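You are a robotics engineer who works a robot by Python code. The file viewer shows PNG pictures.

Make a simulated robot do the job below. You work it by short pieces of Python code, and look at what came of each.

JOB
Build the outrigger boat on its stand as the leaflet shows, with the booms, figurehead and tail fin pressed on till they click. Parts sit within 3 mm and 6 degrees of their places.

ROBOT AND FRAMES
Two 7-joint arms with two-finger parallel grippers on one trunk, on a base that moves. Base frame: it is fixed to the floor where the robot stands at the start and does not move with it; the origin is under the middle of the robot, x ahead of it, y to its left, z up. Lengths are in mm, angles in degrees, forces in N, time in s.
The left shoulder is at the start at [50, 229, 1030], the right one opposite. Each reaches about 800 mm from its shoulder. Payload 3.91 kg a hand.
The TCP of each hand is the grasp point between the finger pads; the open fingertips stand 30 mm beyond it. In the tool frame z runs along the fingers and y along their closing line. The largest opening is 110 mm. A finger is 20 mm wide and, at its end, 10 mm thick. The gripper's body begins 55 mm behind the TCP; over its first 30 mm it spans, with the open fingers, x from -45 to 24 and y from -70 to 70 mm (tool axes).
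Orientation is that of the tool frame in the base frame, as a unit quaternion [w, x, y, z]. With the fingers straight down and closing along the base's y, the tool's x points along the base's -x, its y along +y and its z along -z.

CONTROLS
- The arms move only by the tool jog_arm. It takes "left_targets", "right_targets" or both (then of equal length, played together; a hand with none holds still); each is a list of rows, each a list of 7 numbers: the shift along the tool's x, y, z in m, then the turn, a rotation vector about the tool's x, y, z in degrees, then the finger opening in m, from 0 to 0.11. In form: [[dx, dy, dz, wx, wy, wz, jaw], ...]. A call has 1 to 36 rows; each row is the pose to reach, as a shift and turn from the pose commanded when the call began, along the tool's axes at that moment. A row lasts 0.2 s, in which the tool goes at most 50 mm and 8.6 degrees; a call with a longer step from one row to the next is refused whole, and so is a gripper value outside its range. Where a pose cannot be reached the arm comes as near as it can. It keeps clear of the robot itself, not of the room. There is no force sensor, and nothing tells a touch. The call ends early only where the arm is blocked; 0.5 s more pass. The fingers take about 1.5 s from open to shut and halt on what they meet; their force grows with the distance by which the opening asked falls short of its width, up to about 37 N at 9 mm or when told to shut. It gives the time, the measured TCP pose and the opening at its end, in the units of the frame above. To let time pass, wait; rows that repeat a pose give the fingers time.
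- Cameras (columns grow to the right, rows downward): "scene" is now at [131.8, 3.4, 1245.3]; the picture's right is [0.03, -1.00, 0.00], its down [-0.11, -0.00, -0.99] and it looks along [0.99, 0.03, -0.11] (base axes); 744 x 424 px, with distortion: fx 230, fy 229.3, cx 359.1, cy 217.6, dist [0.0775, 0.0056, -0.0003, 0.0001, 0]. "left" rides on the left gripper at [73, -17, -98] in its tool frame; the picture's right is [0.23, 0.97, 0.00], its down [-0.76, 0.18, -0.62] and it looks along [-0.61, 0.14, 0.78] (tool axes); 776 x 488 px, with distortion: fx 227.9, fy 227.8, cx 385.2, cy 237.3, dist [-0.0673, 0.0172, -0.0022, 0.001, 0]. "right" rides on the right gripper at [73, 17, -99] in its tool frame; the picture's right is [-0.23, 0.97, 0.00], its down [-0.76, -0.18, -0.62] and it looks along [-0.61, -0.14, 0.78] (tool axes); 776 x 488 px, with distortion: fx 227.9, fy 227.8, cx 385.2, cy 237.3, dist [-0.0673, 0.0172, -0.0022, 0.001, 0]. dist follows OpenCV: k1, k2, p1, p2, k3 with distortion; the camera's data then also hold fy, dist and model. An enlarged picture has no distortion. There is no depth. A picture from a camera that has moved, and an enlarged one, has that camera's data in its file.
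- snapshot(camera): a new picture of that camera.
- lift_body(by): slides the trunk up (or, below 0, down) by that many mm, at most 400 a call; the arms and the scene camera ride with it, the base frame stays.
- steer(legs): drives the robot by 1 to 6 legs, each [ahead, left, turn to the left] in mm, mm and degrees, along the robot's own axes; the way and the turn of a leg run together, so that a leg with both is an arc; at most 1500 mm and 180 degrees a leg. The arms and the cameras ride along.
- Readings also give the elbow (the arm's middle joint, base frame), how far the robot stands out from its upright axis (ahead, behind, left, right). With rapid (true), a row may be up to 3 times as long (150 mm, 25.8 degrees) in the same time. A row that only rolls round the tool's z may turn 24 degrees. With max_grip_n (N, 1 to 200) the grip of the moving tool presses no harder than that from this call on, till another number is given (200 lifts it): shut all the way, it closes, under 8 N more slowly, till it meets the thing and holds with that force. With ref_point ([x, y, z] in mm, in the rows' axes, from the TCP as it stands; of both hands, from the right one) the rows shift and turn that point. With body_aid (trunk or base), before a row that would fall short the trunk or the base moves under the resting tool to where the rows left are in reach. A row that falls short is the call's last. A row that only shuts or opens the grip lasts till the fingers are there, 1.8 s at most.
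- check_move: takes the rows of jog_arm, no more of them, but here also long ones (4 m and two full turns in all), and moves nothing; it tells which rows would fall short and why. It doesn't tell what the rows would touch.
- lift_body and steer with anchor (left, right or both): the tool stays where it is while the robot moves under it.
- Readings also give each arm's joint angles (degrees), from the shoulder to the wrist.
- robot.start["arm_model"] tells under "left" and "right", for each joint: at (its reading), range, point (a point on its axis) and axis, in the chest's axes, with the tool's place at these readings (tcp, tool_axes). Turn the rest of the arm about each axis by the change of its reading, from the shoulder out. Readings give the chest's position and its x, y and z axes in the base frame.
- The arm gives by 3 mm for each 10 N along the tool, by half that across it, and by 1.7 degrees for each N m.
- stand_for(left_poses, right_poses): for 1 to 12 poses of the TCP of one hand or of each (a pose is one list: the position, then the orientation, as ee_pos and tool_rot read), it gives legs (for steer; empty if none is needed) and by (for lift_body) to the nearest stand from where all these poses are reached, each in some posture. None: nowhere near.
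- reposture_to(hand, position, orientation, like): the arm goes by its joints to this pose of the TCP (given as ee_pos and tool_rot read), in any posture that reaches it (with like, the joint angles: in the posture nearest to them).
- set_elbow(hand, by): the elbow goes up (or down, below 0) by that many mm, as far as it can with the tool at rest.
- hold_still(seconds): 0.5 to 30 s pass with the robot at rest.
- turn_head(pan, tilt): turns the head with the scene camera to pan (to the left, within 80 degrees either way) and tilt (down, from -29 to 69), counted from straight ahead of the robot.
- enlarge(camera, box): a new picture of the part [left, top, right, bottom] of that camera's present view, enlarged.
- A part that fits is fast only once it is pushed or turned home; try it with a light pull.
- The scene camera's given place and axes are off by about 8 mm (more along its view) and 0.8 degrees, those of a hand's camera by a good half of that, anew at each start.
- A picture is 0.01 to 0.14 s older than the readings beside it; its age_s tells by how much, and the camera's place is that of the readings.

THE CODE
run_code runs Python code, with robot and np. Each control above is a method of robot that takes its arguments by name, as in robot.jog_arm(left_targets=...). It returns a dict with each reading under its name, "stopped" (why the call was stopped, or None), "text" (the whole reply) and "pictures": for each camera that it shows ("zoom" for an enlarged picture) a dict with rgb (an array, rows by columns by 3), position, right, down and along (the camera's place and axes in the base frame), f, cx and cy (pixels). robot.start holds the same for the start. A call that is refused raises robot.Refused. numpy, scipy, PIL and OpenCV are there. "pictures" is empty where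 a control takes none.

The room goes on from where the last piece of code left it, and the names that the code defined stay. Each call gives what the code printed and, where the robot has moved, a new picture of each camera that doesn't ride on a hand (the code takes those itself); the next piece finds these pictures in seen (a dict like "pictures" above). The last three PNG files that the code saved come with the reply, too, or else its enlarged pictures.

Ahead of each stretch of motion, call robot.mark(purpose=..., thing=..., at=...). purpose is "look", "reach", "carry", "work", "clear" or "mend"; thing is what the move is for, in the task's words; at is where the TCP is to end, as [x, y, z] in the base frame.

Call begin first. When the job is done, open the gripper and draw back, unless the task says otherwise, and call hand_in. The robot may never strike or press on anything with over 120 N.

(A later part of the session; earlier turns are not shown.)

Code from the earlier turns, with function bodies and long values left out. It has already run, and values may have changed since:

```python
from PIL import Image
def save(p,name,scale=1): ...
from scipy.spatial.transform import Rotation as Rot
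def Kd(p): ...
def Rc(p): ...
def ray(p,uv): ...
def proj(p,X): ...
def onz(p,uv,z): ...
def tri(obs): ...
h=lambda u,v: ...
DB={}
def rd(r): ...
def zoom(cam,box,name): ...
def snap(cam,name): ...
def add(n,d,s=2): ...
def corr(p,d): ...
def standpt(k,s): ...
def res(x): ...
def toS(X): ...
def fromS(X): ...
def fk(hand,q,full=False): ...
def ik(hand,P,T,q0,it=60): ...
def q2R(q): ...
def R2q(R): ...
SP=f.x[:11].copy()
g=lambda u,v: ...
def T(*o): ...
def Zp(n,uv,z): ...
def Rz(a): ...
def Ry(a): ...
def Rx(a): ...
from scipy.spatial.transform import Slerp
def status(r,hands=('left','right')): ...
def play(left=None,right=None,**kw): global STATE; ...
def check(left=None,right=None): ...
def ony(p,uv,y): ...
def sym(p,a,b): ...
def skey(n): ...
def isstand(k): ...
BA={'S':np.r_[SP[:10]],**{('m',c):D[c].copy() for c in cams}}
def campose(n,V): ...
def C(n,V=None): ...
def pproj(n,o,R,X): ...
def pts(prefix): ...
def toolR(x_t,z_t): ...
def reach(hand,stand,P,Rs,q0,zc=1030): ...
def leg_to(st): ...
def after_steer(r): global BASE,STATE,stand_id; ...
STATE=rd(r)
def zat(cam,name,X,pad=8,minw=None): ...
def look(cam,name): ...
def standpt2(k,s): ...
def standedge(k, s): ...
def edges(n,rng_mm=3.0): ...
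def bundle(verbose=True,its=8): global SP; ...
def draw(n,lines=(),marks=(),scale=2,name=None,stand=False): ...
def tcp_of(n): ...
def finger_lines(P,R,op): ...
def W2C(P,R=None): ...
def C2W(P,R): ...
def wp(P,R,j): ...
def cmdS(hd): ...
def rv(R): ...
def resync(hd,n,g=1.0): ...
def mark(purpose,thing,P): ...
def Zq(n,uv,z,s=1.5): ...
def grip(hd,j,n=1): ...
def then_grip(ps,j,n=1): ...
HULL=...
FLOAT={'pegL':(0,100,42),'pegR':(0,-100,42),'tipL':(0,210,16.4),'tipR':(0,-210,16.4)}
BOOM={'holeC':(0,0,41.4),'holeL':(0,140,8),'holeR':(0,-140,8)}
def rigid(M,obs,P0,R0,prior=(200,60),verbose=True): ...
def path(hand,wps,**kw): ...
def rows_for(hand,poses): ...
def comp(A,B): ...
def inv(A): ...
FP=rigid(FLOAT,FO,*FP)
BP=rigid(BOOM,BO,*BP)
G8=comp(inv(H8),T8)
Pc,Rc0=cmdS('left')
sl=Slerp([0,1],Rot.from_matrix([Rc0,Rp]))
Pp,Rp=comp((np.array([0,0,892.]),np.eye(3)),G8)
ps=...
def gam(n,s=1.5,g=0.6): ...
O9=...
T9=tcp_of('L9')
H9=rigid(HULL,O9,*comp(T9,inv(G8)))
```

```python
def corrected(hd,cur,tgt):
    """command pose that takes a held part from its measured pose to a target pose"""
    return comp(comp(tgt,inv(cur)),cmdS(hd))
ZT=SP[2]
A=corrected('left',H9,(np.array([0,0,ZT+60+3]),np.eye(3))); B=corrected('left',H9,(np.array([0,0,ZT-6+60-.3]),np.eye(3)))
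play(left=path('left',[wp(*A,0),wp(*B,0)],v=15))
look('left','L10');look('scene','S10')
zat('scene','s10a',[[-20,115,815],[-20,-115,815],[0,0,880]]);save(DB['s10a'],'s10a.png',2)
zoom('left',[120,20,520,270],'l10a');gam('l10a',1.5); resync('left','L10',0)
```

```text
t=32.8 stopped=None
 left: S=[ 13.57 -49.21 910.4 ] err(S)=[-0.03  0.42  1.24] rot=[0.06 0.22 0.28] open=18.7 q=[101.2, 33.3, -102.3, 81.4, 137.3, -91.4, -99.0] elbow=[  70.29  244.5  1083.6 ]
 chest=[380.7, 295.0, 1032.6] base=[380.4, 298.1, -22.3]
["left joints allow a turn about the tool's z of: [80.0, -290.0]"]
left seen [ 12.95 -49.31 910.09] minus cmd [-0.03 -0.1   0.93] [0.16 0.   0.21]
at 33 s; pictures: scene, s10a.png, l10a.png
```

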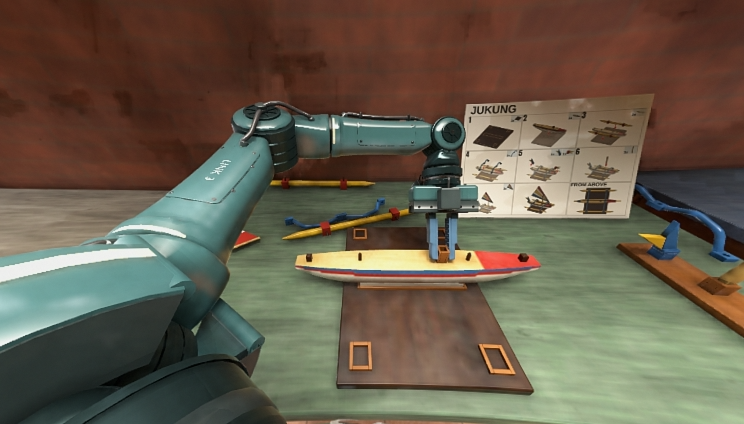

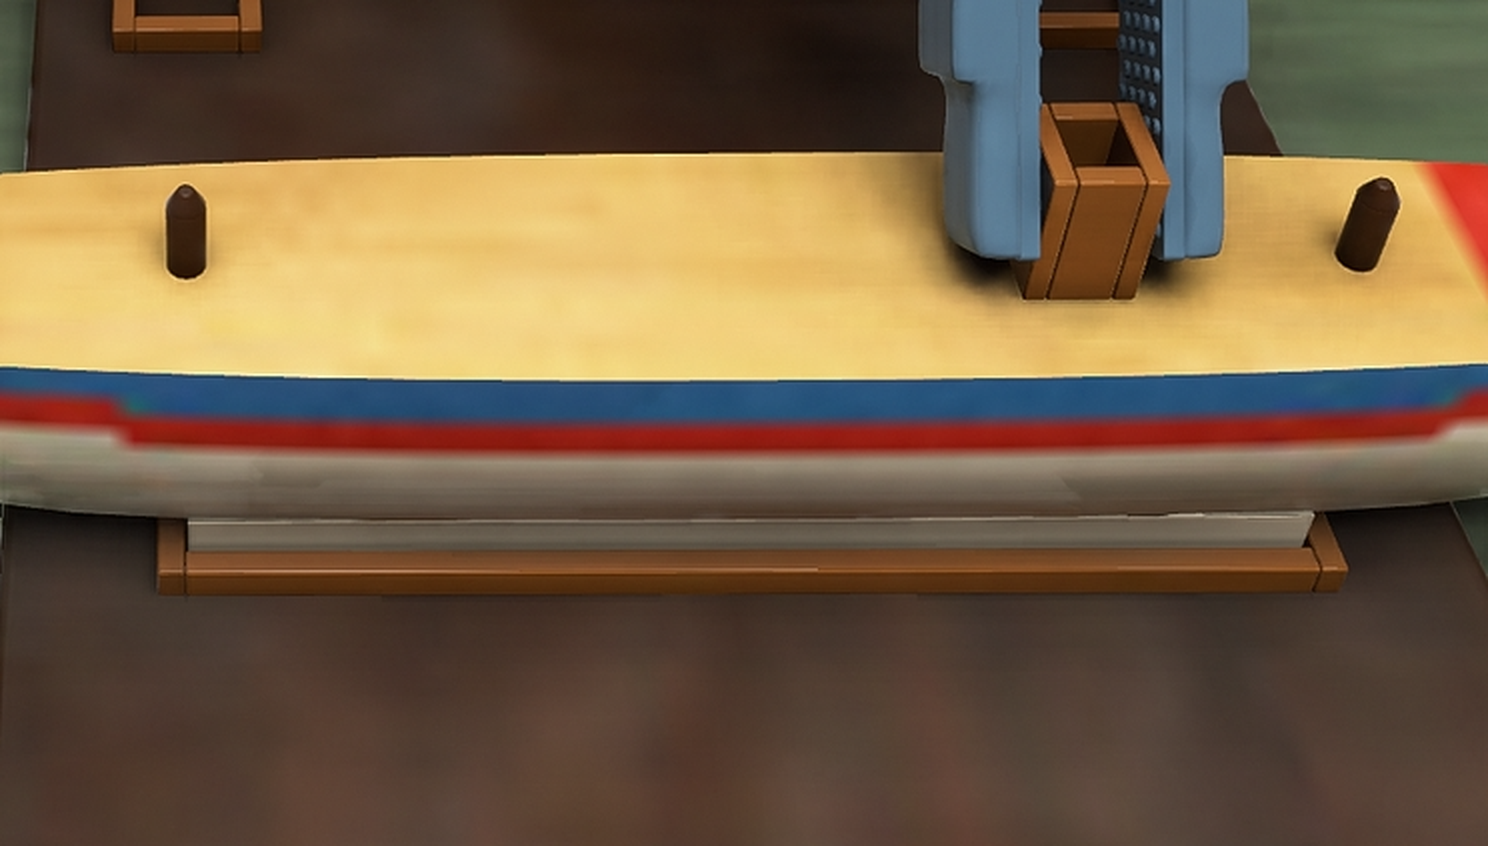

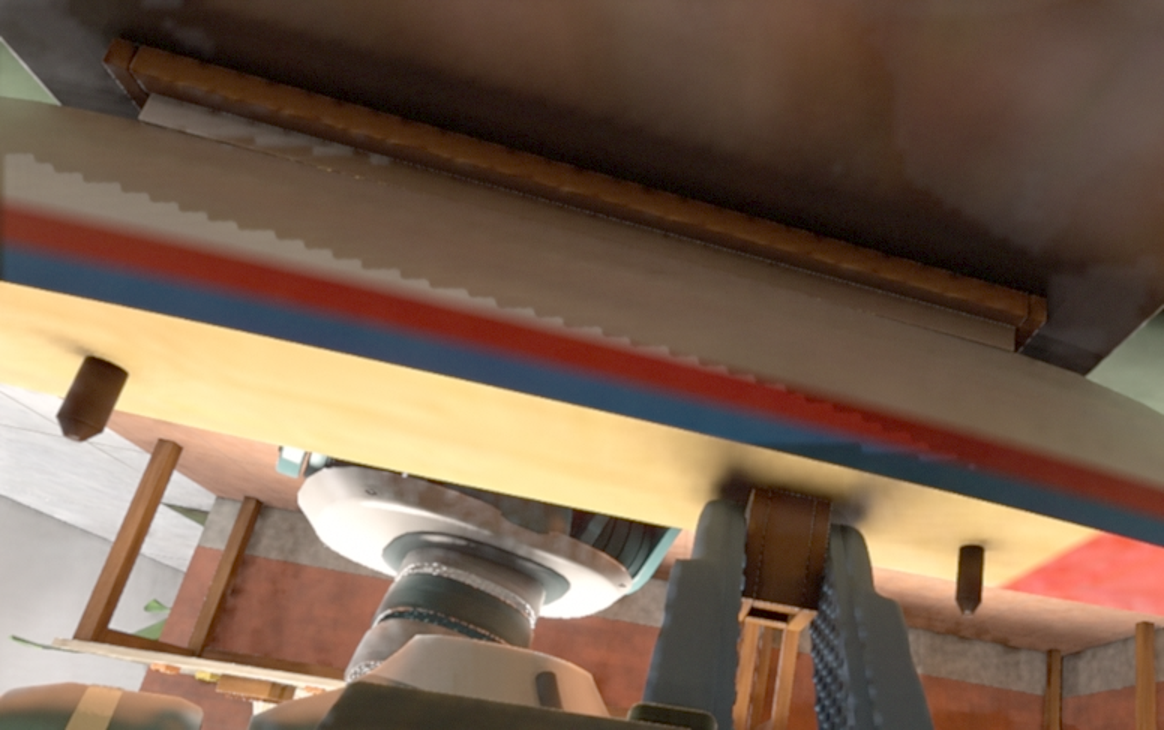

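```python
Pc,Rc0=cmdS('left')
play(left=then_grip(path('left',[wp(Pc+[-0.3,-0.4,-2.4],Rc0,0)],v=15),34))
Pc,Rc0=cmdS('left')
Yf=Rz(17.8)@np.array([0,1,0.]); Rf1=toolR(Yf,[0,0,-1]); Cf=FP[0]+FP[1]@np.array([0,-38,16.4]); print(Cf)
sl=Slerp([0,1],Rot.from_matrix([Rc0,Rf1]))
ps=path('left',[wp(Pc-45*Rc0[:,2],Rc0,34),wp([150,20,965],sl(0.75).as_matrix(),30),wp([Cf[0],Cf[1],885],Rf1,30)],blend=25)
if check(left=ps):
    mark('clear','hull',Pc-45*Rc0[:,2]); play(left=ps[:3]) if 0 else None
    mark('mend','float',[Cf[0],Cf[1],834]); play(left=ps)
    look('left','L11');look('scene','S11');save(DB['L11'],'L11.png',2)
    zat('scene','s11a',[[-20,115,815],[-20,-115,815],[0,0,900]]);save(DB['s11a'],'s11a.png',2)
```

```text
t=33.7 stopped=None
 left: S=[ 14.07 -50.15 906.2 ] err(S)=[ 0.77 -0.12 -0.56] rot=[-0.07  0.31 -0.05] open=33.5 q=[101.9, 33.0, -103.7, 81.2, 138.1, -91.0, -100.0] elbow=[  68.35  239.31 1081.7 ]
 chest=[381.6, 296.9, 1032.5] base=[380.4, 298.1, -22.3]
["left joints allow a turn about the tool's z of: [80.0, -290.0]"]
[213.98  60.08 811.78]
18 rows: every row is in reach
t=37.8 stopped=None
 left: S=[215.55  60.34 886.6 ] err(S)=[0.85 0.85 1.6 ] rot=[ 0.04 -0.16 -0.04] open=29.6 q=[115.7, 43.9, -123.7, 77.5, 111.2, -79.7, -10.6] elbow=[  54.67  312.78 1122.2 ]
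 chest=[381.6, 296.2, 1029.5] base=[380.4, 298.1, -22.3]
["left joints allow a turn about the tool's z of: [160.0, -190.0]"]
at 38 s; pictures: scene, L11.png, s11a.png
```

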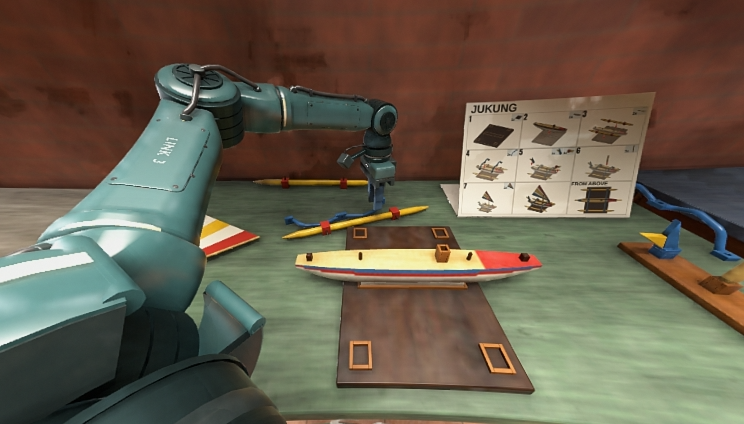

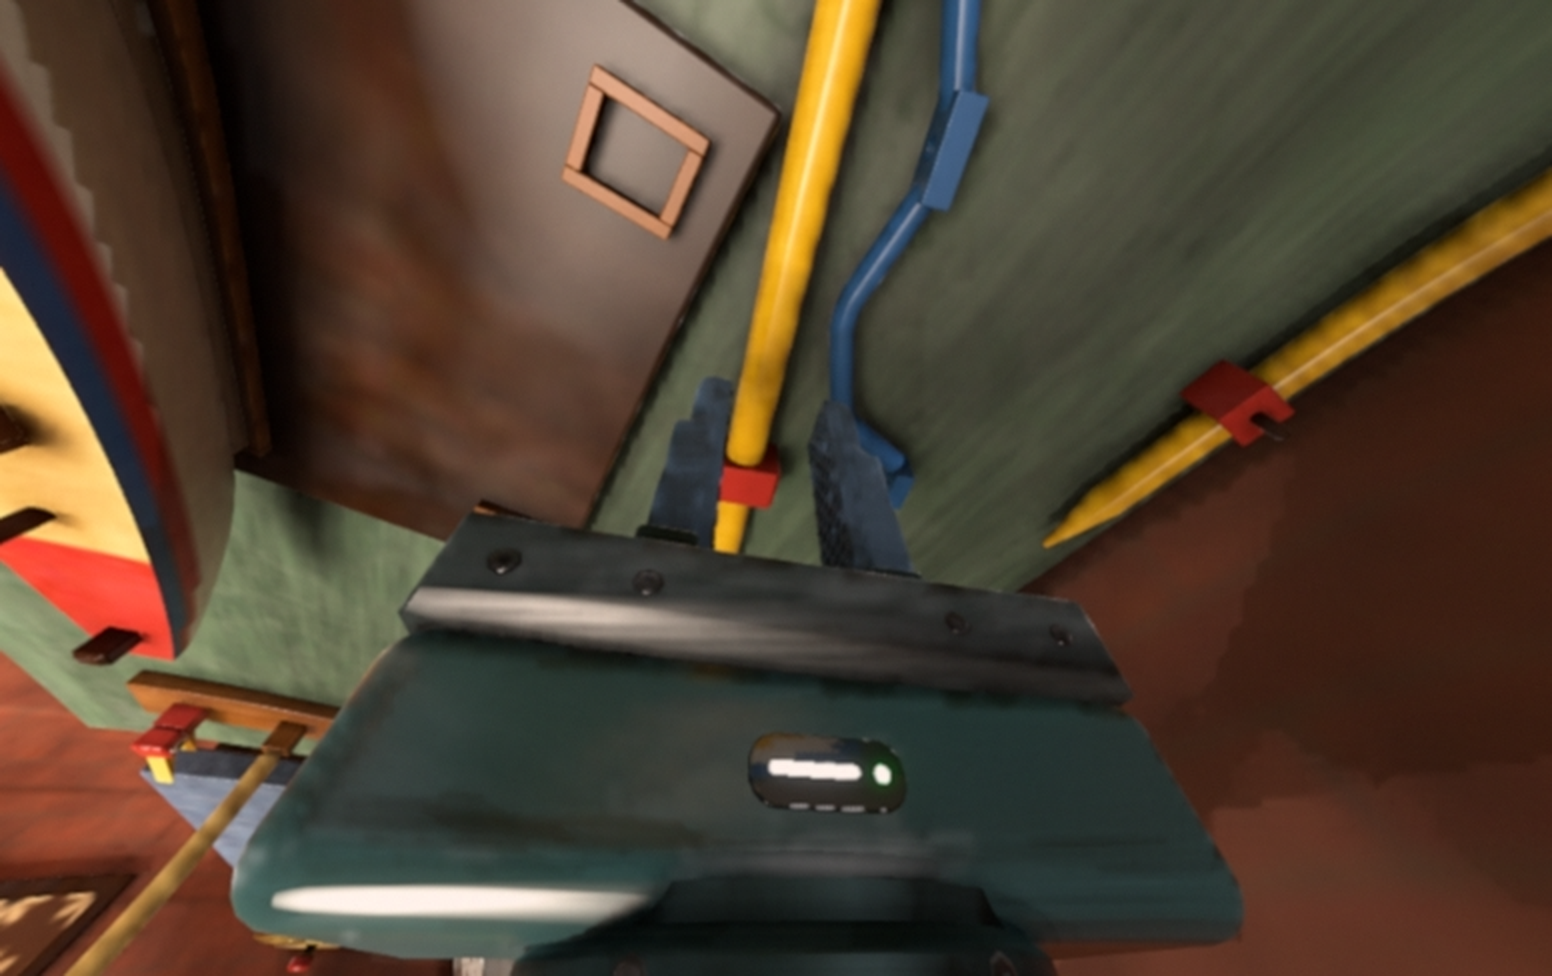

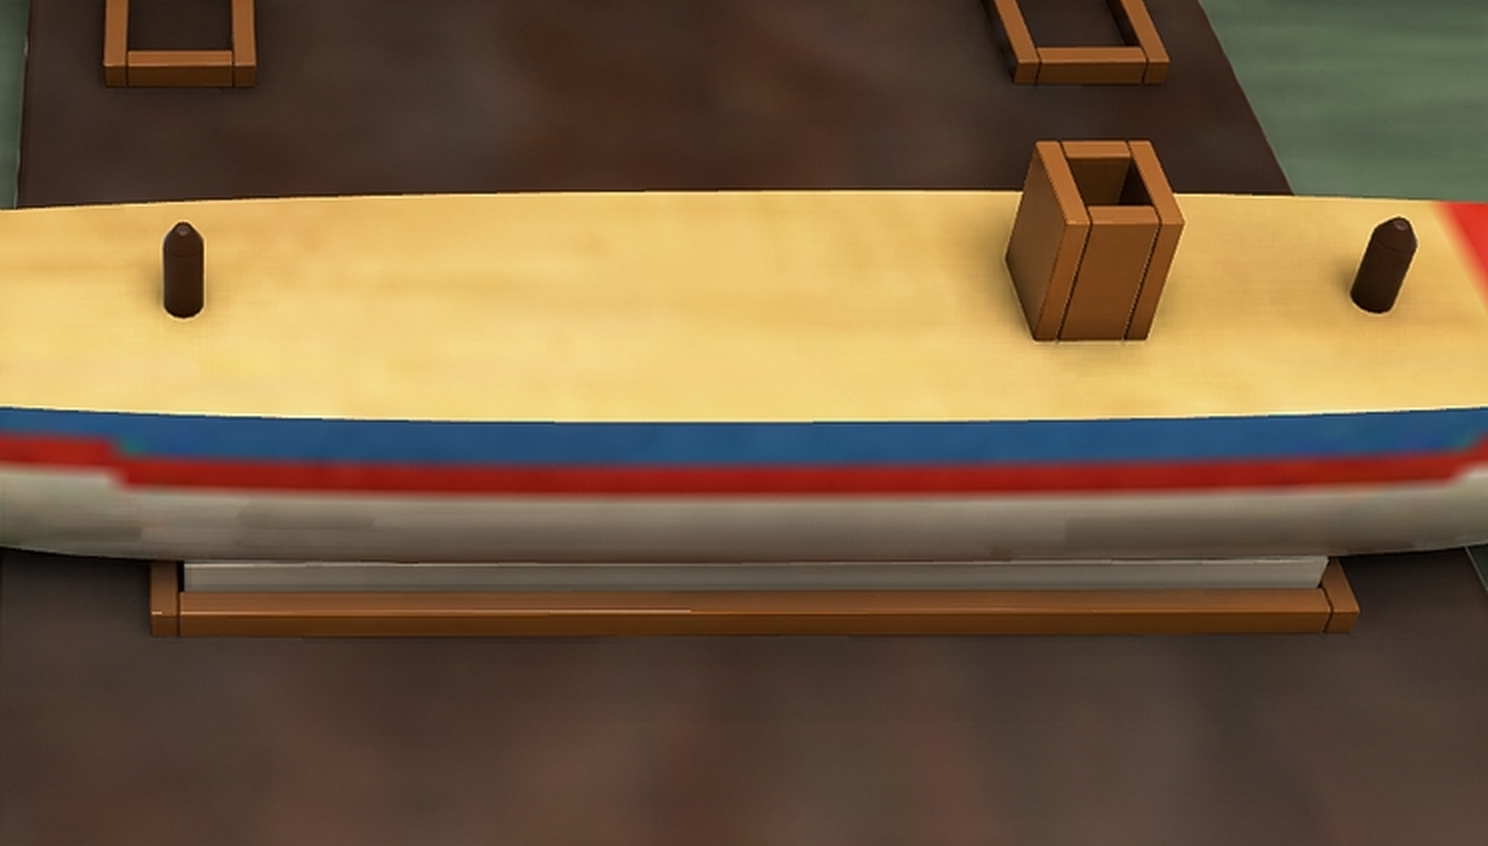

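```python
zat('left','l11s',[[120,80,822],[160,120,822]],minw=150);zat('scene','s11b',[[-160,-120,822],[-160,120,822],[-110,0,822]]);print(edges('l11s'),edges('s11a'),edges('s11b'))
zoom('left',[330,140,530,266],'l11a');zoom('left',[360,0,560,126],'l11b');zoom('scene',[275,185,435,250],'s11c')
save(DB['l11a'],'l11a.png',1.5);save(DB['l11b'],'l11b.png',1.5);save(DB['s11c'],'s11c.png',2)
```

```text
4 6 8
at 38 s; pictures: l11a.png, l11b.png, s11c.png
```

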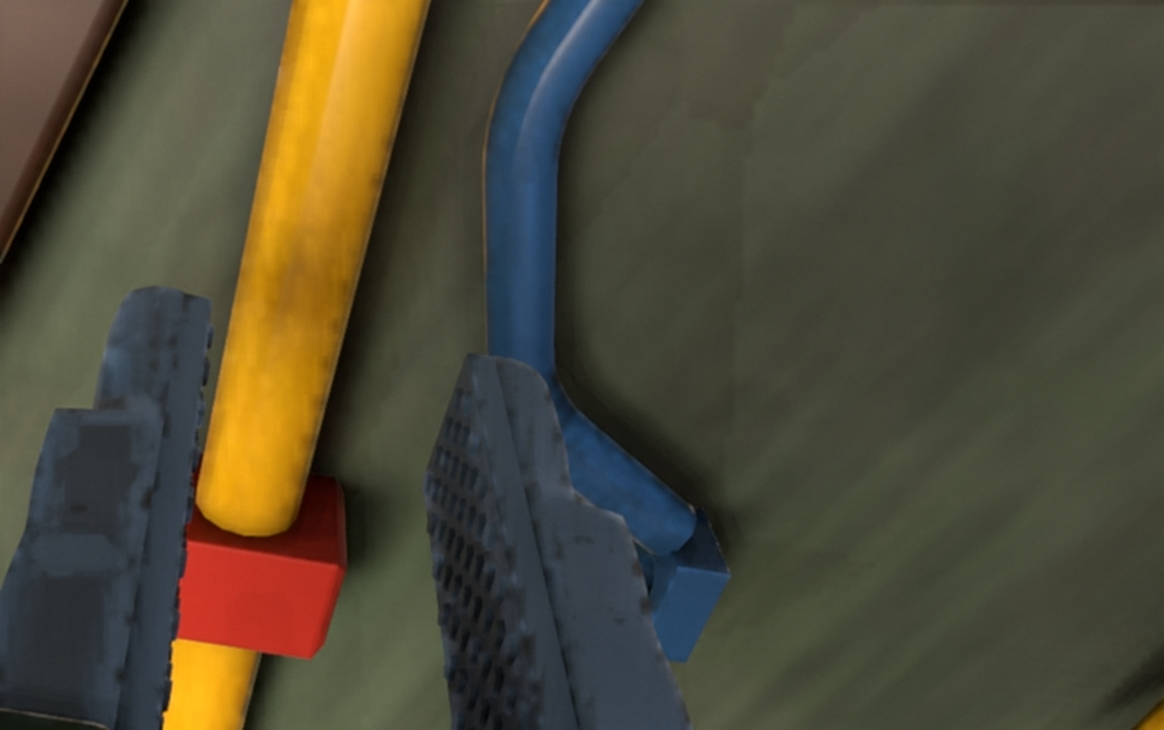

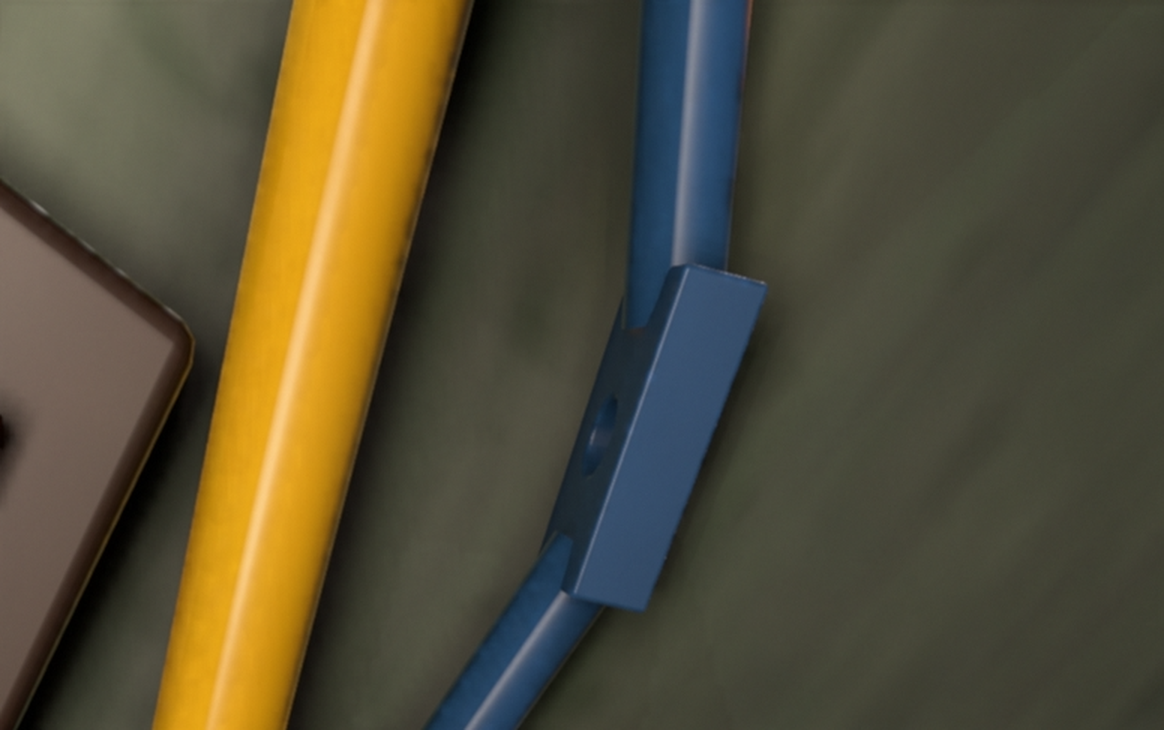

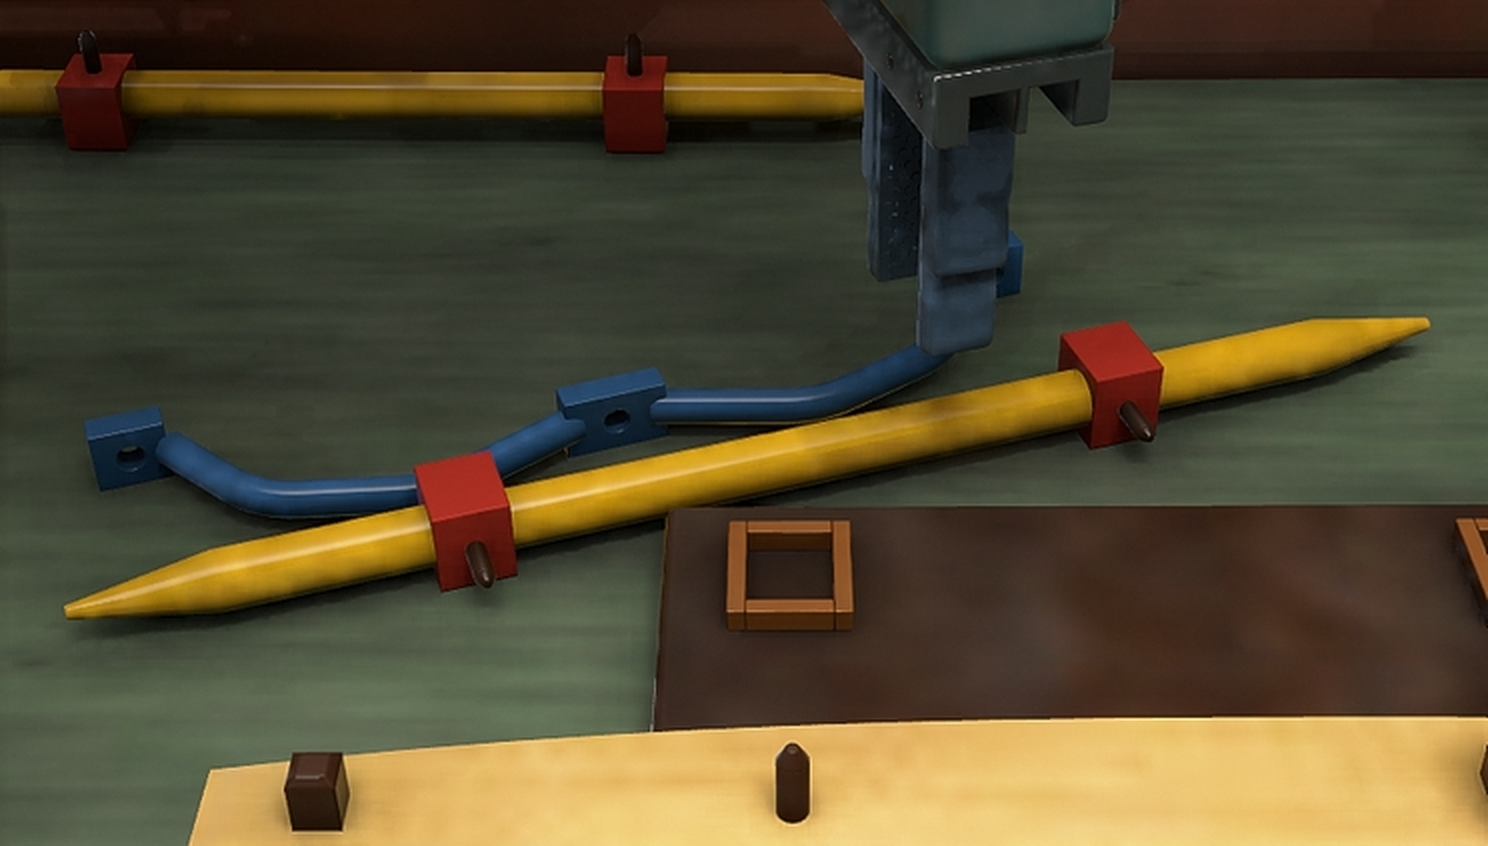

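```python
bundle(0); ZT=SP[2]; ZTAB=ZT-22
FP=rigid(FLOAT,[('s11c',2,{'tipL':(65,612),'tipR':(1430,323),'pegL':(488,583),'pegR':(1149,437),'Lt_fl':(431,520),'Lt_fr':(509,506),'Lt_nl':(440,591),'Lt_nr':(518,574),'Rt_fl':(1093,380),'Rt_fr':(1162,367),'Rt_nl':(1092,448)})],FP[0],FP[1])
BP=rigid(BOOM,[('s11c',2,{'holeL':(131,456),'holeC':(617,419),'Lt_fl':(88,441),'Lt_nl':(100,491),'Ct_fl':(561,404),'Ct_fr':(665,386),'Ct_nr':(666,435),'Ct_nl':(569,455)}),('l11b',1.5,{'holeC':(601,435),'Ct_fl':(677,265),'Cb_fl':(767,283),'Cb_fr':(644,611),'Ct_fr':(567,594)}),('l11a',1.5,{'Rb_fl':(730,574),'Rt_fl':(678,567),'Rb_fr':(685,661)})],BP[0],Rz(22)@Ry(-90))
print('table',ZTAB)
# shaft centre line and the boom's tube from the hand view
zs=ZTAB+13
for n,a,b in[('l11b',(290,2),(473,2)),('l11b',(153,728),(287,728)),('l11a',(292,2),(430,2)),('l11a',(203,470),(311,478))]:
    A,B=Zq(n,a,zs),Zq(n,b,zs); print('shaft',(A+B)/2,np.linalg.norm(A-B),'own',FP[1].T@((A+B)/2-FP[0]))
TUBE=[]
for n,uv in[('l11b',(555,595)),('l11b',(473,728)),('l11a',(592,2)),('l11a',(541,85)),('l11a',(522,150)),('l11a',(520,250)),('l11a',(521,350)),('l11a',(540,410)),('l11a',(600,475)),('l11a',(665,530))]:
    A=Zq(n,uv,ZTAB+9.75); TUBE.append(A); print('tube',A,'own',BP[1].T@(A-BP[0]),'float',FP[1].T@(A-FP[0]))
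resync('left','L11',0)
```

```text
med res 0.25 stand [806.13 278.78 822.8   13.19 139.99  99.85  37.12  33.13  43.18 210.81   4.79] +- [0.73 0.76 0.8  0.08 0.17 0.12]
  bad l0a [('NR.nl', np.float64(2.1))] 0/8 edges
  bad l1a [('C.nl', np.float64(2.4))] 0/16 edges
  bad s0b [('b1.holeR', np.float64(2.2))] 0/0 edges
  bad r0b [('h.pegA', np.float64(2.8)), ('h.sock_b_nl', np.float64(2.0))] 0/0 edges
  bad r5b [('f1b.Rb_fl', np.float64(2.0)), ('f1b.Rt_fl', np.float64(2.3))] 0/7 edges
P [217.05 101.25 812.59] yaw,pitch(u),roll(v) [ 18.29  -0.36 -89.98] sd [0.88 0.15 0.83 0.34 0.78 0.25] med 0.86 []
P [260.53 166.72 810.99] yaw,pitch(u),roll(v) [ 20.88   0.39 -91.2 ] sd [0.23 0.08 0.28 0.25 0.53 0.1 ] med 1.65 [(('s11c', 'Ct_fl'), 2.4), (('l11b', 'holeC'), 2.1), (('l11b', 'Ct_fl'), 6.6), (('l11b', 'Cb_fl'), 7.9), (('l11b', 'Cb_fr'), 7.8), (('l11b', 'Ct_fr'), 4.6), (('l11a', 'Rt_fl'), 4.1)]
table 800.7987290708379
shaft [176.16 166.2  813.8 ] 18.601070446610194 own [ 1.67 74.49 18.44]
shaft [198.67 100.91 813.8 ] 18.326919977657695 own [ 1.23  5.44 17.56]
shaft [201.63  91.9  813.8 ] 18.31198033388055 own [ 1.17 -4.04 17.58]
shaft [227.1  18.5 813.8] 18.360963286668955 own [  0.68 -81.73  16.44]
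tube [228.22 136.46 810.55] own [  0.54 -16.76  40.98] float [ -1.85  29.93 -21.65]
tube [229.45 118.55 810.55] own [  0.76 -33.93  46.21] float [ -1.96  12.54 -17.19]
tube [229.01 107.29 810.55] own [  0.93 -44.3   50.63] float [ -2.03   1.99 -13.25]
tube [229.84  94.86 810.55] own [  1.09 -56.2   54.28] float [ -2.1  -10.07 -10.13]
tube [233.15  85.98 810.55] own [  1.15 -65.67  54.36] float [ -2.16 -19.54 -10.49]
tube [242.25  73.28 810.55] own [  1.18 -80.79  50.37] float [ -2.26 -34.46 -15.15]
tube [252.79  59.41 810.55] own [  1.19 -97.5   45.47] float [ -2.36 -50.93 -20.8 ]
tube [262.34  51.9  810.55] own [   1.13 -107.92   39.23] float [ -2.42 -61.06 -27.51]
tube [279.35  46.66 810.55] own [   0.91 -118.89   25.2 ] float [ -2.48 -71.38 -42.01]
tube [297.03  43.19 810.55] own [   0.65 -128.43    9.92] float [ -2.53 -80.22 -57.71]
left seen [214.14  60.01 886.23] minus cmd [ 0.   -0.29  1.23] [-0.02 -0.17 -0.04]
at 38 s; pictures: none, as the robot has not moved
```

```python
for k in('tipL','tipR'): FLOAT[k]=(0,FLOAT[k][1],17.0)
FP=(np.array([217.6,101.3,ZTAB+13]),Rz(18.6)@Ry(-90)); 
a=np.array([176.16,166.2]);b=np.array([227.1,18.5]);yawf=np.degrees(np.arctan2(-(a-b)[0],(a-b)[1]));print(yawf)
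Rf=Rz(yawf)@Ry(-90); FP=(np.array([200.2,96.4,ZTAB+13])-Rf@[0,0.7,17],Rf)
GL=(np.array([21.5,-48,17.]),toolR([0,1,0],[-1,0,0])); GR=(np.array([0,25,38.]),toolR([0,1,0],[0,0,-1]))
Rh=Rz(50)@Ry(-45); FH=(np.array([-20,-110,990.])-Rh@[0,0,17],Rh)
Pg,Rg=comp(FP,GL); PL,RL=comp(FH,GL); PR,RR=comp(FH,GR); print(Pg,PL,PR)
FN=(np.array([-140,0,ZT-6+14]),np.eye(3)); PN,RN=comp(FN,GR)
sl=Slerp([0,1],Rot.from_matrix([Rg,RL]))
lp=[wp(Pg,Rg,0),wp(Pg+[0,0,90],Rg,0),wp([120,-30,1000],sl(0.5).as_matrix(),0),wp(PL,RL,0)]
rp=[wp(PR-70*RR[:,2],RR,34),wp(PR,RR,34)]
check(left=path('left',lp),right=path('right',rp))
check(right=path('right',rp+[wp(PN+[0,0,80],RN,0),wp(PN,RN,0)]))
```

```text
19.02871428608388
[216.08  50.36 835.3 ] [  26.54 -129.21 1005.2 ] [ -48.7  -105.31 1004.85]
13 rows: every row is in reach
21 rows: every row is in reach
at 38 s; pictures: scene
```

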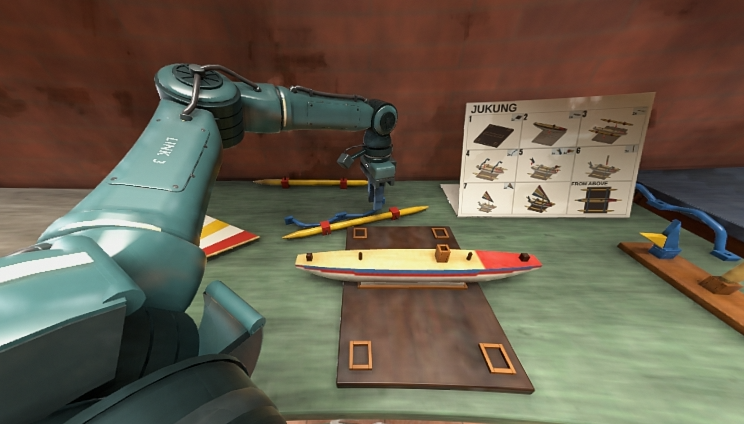

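```python
mark('mend','float',Pg)
play(left=then_grip(path('left',[wp(Pg+[0,0.2,25],Rg,26.5),wp(Pg+[0,0.2,-0.8],Rg,26.5)],v=80),0,2))
ps=path('left',[wp(Pg+[-2,0,100],Rg,0),wp([130,-20,995],sl(0.45).as_matrix(),0),wp(PL,RL,0)],v=140,w=30,blend=35)
pr=path('right',[wp(PR-55*RR[:,2],RR,34)],v=50,w=14); print(len(ps),len(pr))
if 15<STATE['left_opening']<21 and check(left=ps,right=pr):
    mark('mend','float',PL); play(left=ps,right=pr)
    look('left','L12');look('scene','S12');look('right','R12')
    save(DB['L12'],'L12.png',1.5);save(DB['R12'],'R12.png',1.5)
    resync('left','L12',0);resync('right','R12',0)
```

```text
t=40.0 stopped=None
 left: S=[217.63  50.92 834.3 ] err(S)=[ 0.93  0.76 -0.2 ] rot=[ 0.   -0.    0.09] open=16.7 q=[109.1, 42.4, -123.3, 76.0, 109.1, -74.6, -8.7] elbow=[  65.17  300.17 1100.5 ]
 chest=[381.5, 296.1, 1029.5] base=[380.4, 298.1, -22.3]
["left joints allow a turn about the tool's z of: [160.0, -180.0]"]
16 21
21 rows: every row is in reach
t=44.5 stopped=None
 left: S=[  26.73 -126.92 1005.3 ] err(S)=[-0.3   2.54  0.1 ] rot=[ 0.18 -0.07  0.22] open=16.7 q=[112.7, 36.8, -104.1, 86.9, 143.4, -61.8, 34.6] elbow=[  59.13  272.62 1128.  ]
 right: S=[ -74.18 -136.76 1043.1 ] err(S)=[-0.96 -1.49 -0.64] rot=[ 0.02  0.26 -0.06] open=34.3 q=[111.0, 39.7, -88.6, 106.7, -56.0, 56.4, -109.6] elbow=[-415.74 -386.42 1124.1 ]
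 chest=[382.1, 297.0, 1033.1] base=[380.4, 298.1, -22.3]
["left joints allow a turn about the tool's z of: [220.0, -150.0]", "right joints allow a turn about the tool's z of: [340.0, -70.0]"]
left seen [  25.68 -126.81 1005.86] minus cmd [-0.87  2.4   0.65] [-0.03 -0.19  0.14]
right seen [ -74.81 -135.4  1043.89] minus cmd [-1.11 -0.3   0.15] [0.05 0.28 0.04]
at 45 s; pictures: scene, L12.png, R12.png
```

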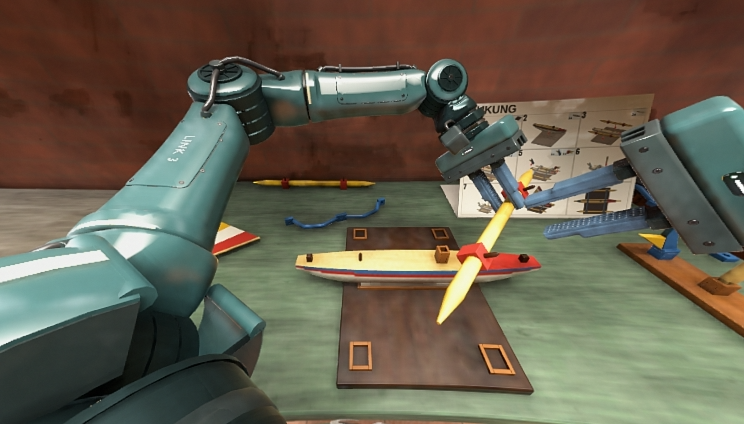

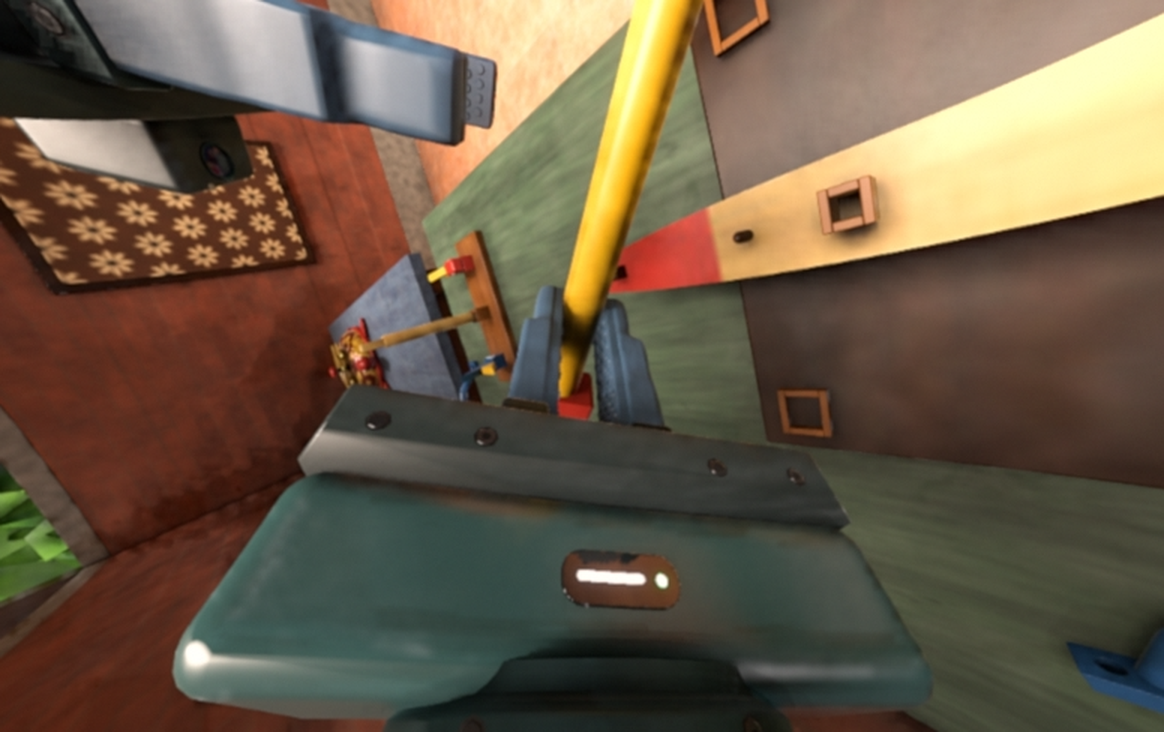

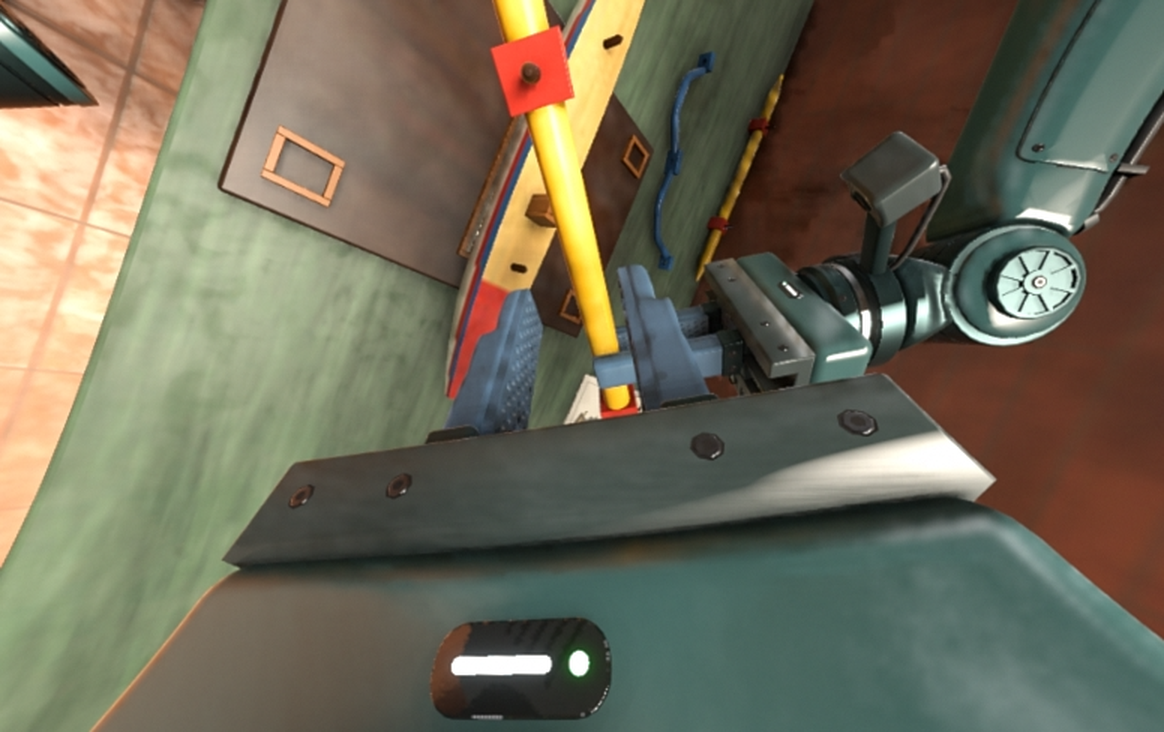

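```python
zat('right','r12s',[[-160,-120,822],[-120,-80,822]],minw=150);zat('right','r12t',[[160,120,822],[160,-120,822]]);zat('left','l12s',[[160,-120,822],[120,-80,822]],minw=130);zat('left','l12t',[[-160,-120,822],[-120,-80,822]],minw=130)
zat('scene','s12b',[[-160,-120,822],[-160,120,822],[-110,0,822]])
print([edges(n) for n in['r12s','r12t','l12s','l12t','s12b']])
zoom('left',[240,140,400,275],'l12h')
zoom('right',[290,0,430,88],'r12a');zoom('scene',[400,160,600,335],'s12a');zoom('right',[360,205,490,290],'r12b')
save(DB['r12a'],'r12a.png',1.5);save(DB['s12a'],'s12a.png',2);save(DB['r12b'],'r12b.png',1.5)
```

```text
[2, 8, 4, 2, 8]
at 45 s; pictures: r12a.png, s12a.png, r12b.png
```

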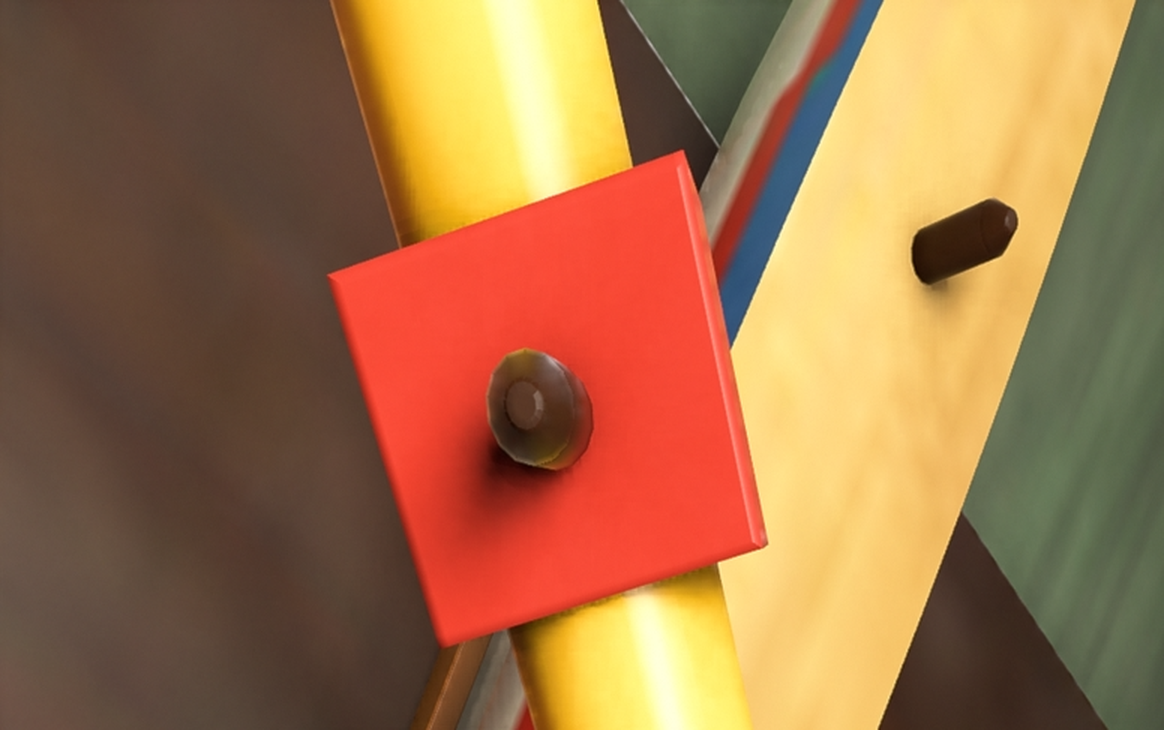

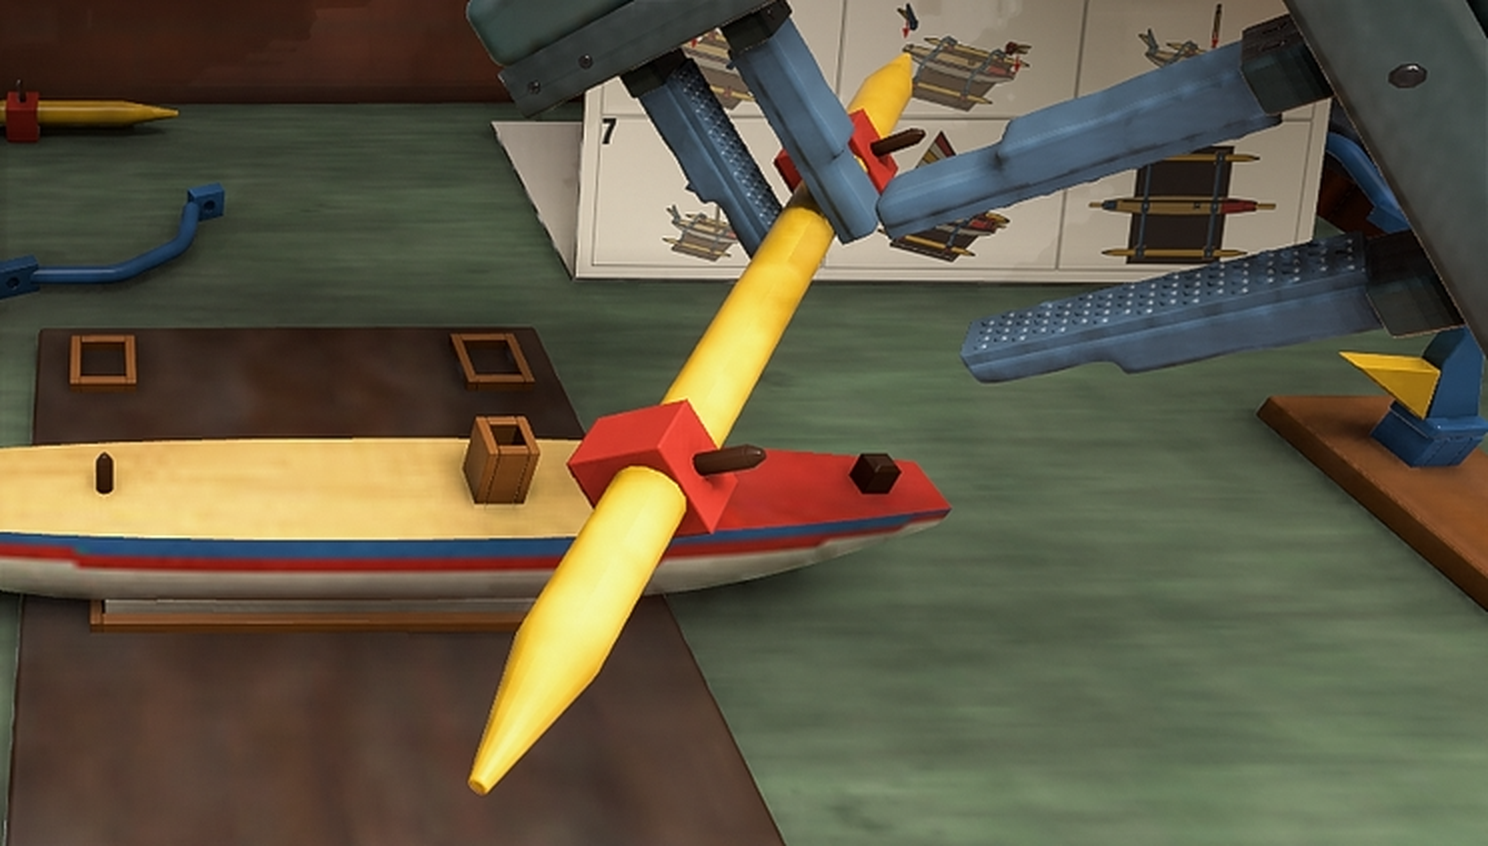

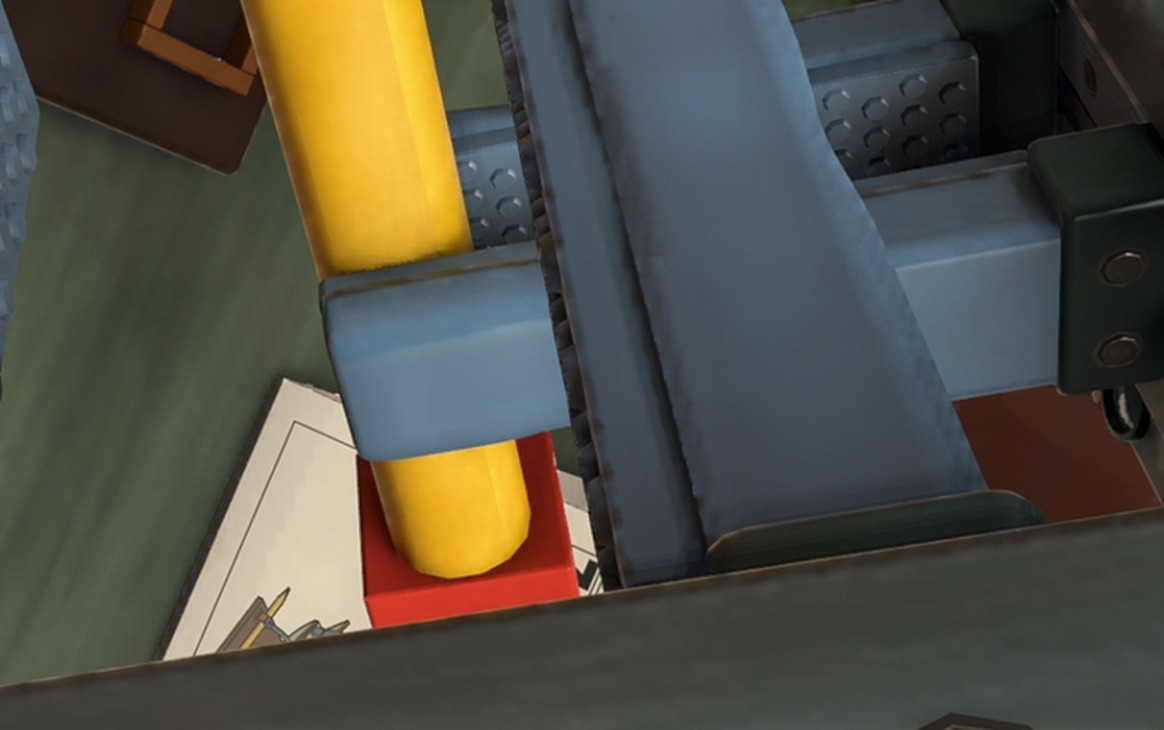

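```python
O12=[('r12a',1.5,{'Lt_nl':(327,275),'Lt_fl':(682,150),'Lt_fr':(763,547),'Lt_nr':(441,649),'pegL':(523,405)}),('r12b',1.5,{'Rt_nl':(365,597),'Rt_fl':(574,565)}),
('s12a',2,{'tipL':(479,787),'pegL':(762,455),'Lt_fl':(660,453),'Lt_fr':(686,400),'Lt_nl':(712,533),'Lt_nr':(736,479),'pegR':(922,134),'tipR':(908,55)})]
for n,s,d in O12: add(n,{'f1c.'+k:v for k,v in d.items()},s)
bundle(1)
F12=rigid(FLOAT,O12,*comp(tcp_of('L12'),inv(GL)))
print('expected',comp(tcp_of('L12'),inv(GL))[0],'rot diff (own axes)',rv(comp(tcp_of('L12'),inv(GL))[1].T@F12[1]))
for k in FLOAT:
    if 'f1c.'+k in BA: print(k,F12[1].T@(toS(BA['f1c.'+k])-F12[0]))
resync('right','R12',0)
```

```text
med res 0.25 stand [806.22 278.66 822.63  13.18 139.99  99.86  37.12  33.13  43.19 210.83   4.78] +- [0.69 0.7  0.7  0.07 0.16 0.12]
scene [ -2.79  -2.69 -13.42   0.04  -0.45   0.05] +- [0.58 0.59 0.57 0.04 0.06 0.05]
left [ -0.94  -0.56 -11.2   -0.23   0.3    0.17] +- [0.42 0.5  0.56 0.07 0.07 0.07]
right [-0.41  2.05  5.64 -0.   -0.34 -0.02] +- [0.65 0.69 0.69 0.08 0.08 0.09]
('b', 1) [-0.38 -0.27  0.05]
  bad l0a [('NR.nl', np.float64(2.1))] 0/8 edges
  bad l1a [('C.nl', np.float64(2.4))] 0/16 edges
  bad s0b [('b1.holeR', np.float64(2.1))] 0/0 edges
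  bad r0b [('h.pegA', np.float64(2.8))] 0/0 edges
  bad r5b [('f1b.Rb_fl', np.float64(2.1)), ('f1b.Rt_fl', np.float64(2.4))] 0/7 edges
  bad s12a [('f1c.Lt_fl', np.float64(3.2))] 0/0 edges
P [-12.94 -98.83 978.26] yaw,pitch(u),roll(v) [ 50.34  -0.18 -45.59] sd [0.07 0.08 0.11 0.18 0.14 0.04] med 0.69 [(('s12a', 'Lt_fl'), 3.4)]
expected [-12.42 -98.42 978.13] rot diff (own axes) [ 0.07 -0.46  0.15]
pegL [  0.02 100.05  42.02]
Lt_fl [ 12.93 110.85  26.69]
Lt_fr [13.   89.07 26.09]
Lt_nl [-12.89 110.92  26.49]
Lt_nr [-12.91  88.99  26.02]
right seen [ -73.13 -135.73 1043.7 ] minus cmd [ 0.34 -0.73 -0.04] [0.04 0.21 0.02]
at 45 s; pictures: none, as the robot has not moved
```

```python
PR,RR=comp(F12,GR); A=corrected('right',tcp_of('R12'),(PR,RR))
mark('mend','float',PR)
play(right=then_grip(path('right',[wp(*A,34)],v=70),0,2))
look('right','R13');look('scene','S13');resync('right','R13',0)
print(comp(inv(F12),tcp_of('R13'))[0])
zoom('scene',[420,150,600,300],'s13a');save(DB['s13a'],'s13a.png',1.5)
```

```text
t=46.9 stopped=None
 right: S=[ -49.97 -101.43 1003.6 ] err(S)=[-0.27  1.72 -1.22] rot=[-0.33 -0.03  0.27] open=16.8 q=[107.7, 33.9, -91.7, 107.5, -62.7, 48.9, -106.0] elbow=[-384.62 -379.54 1112.4 ]
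 chest=[382.0, 297.0, 1033.1] base=[380.4, 298.1, -22.3]
["right joints allow a turn about the tool's z of: [350.0, -70.0]"]
right seen [ -49.3  -101.5  1003.78] minus cmd [ 0.61  1.49 -1.04] [-0.19  0.08  0.4 ]
[ 0.61 26.21 35.96]
at 47 s; pictures: scene, s13a.png
```

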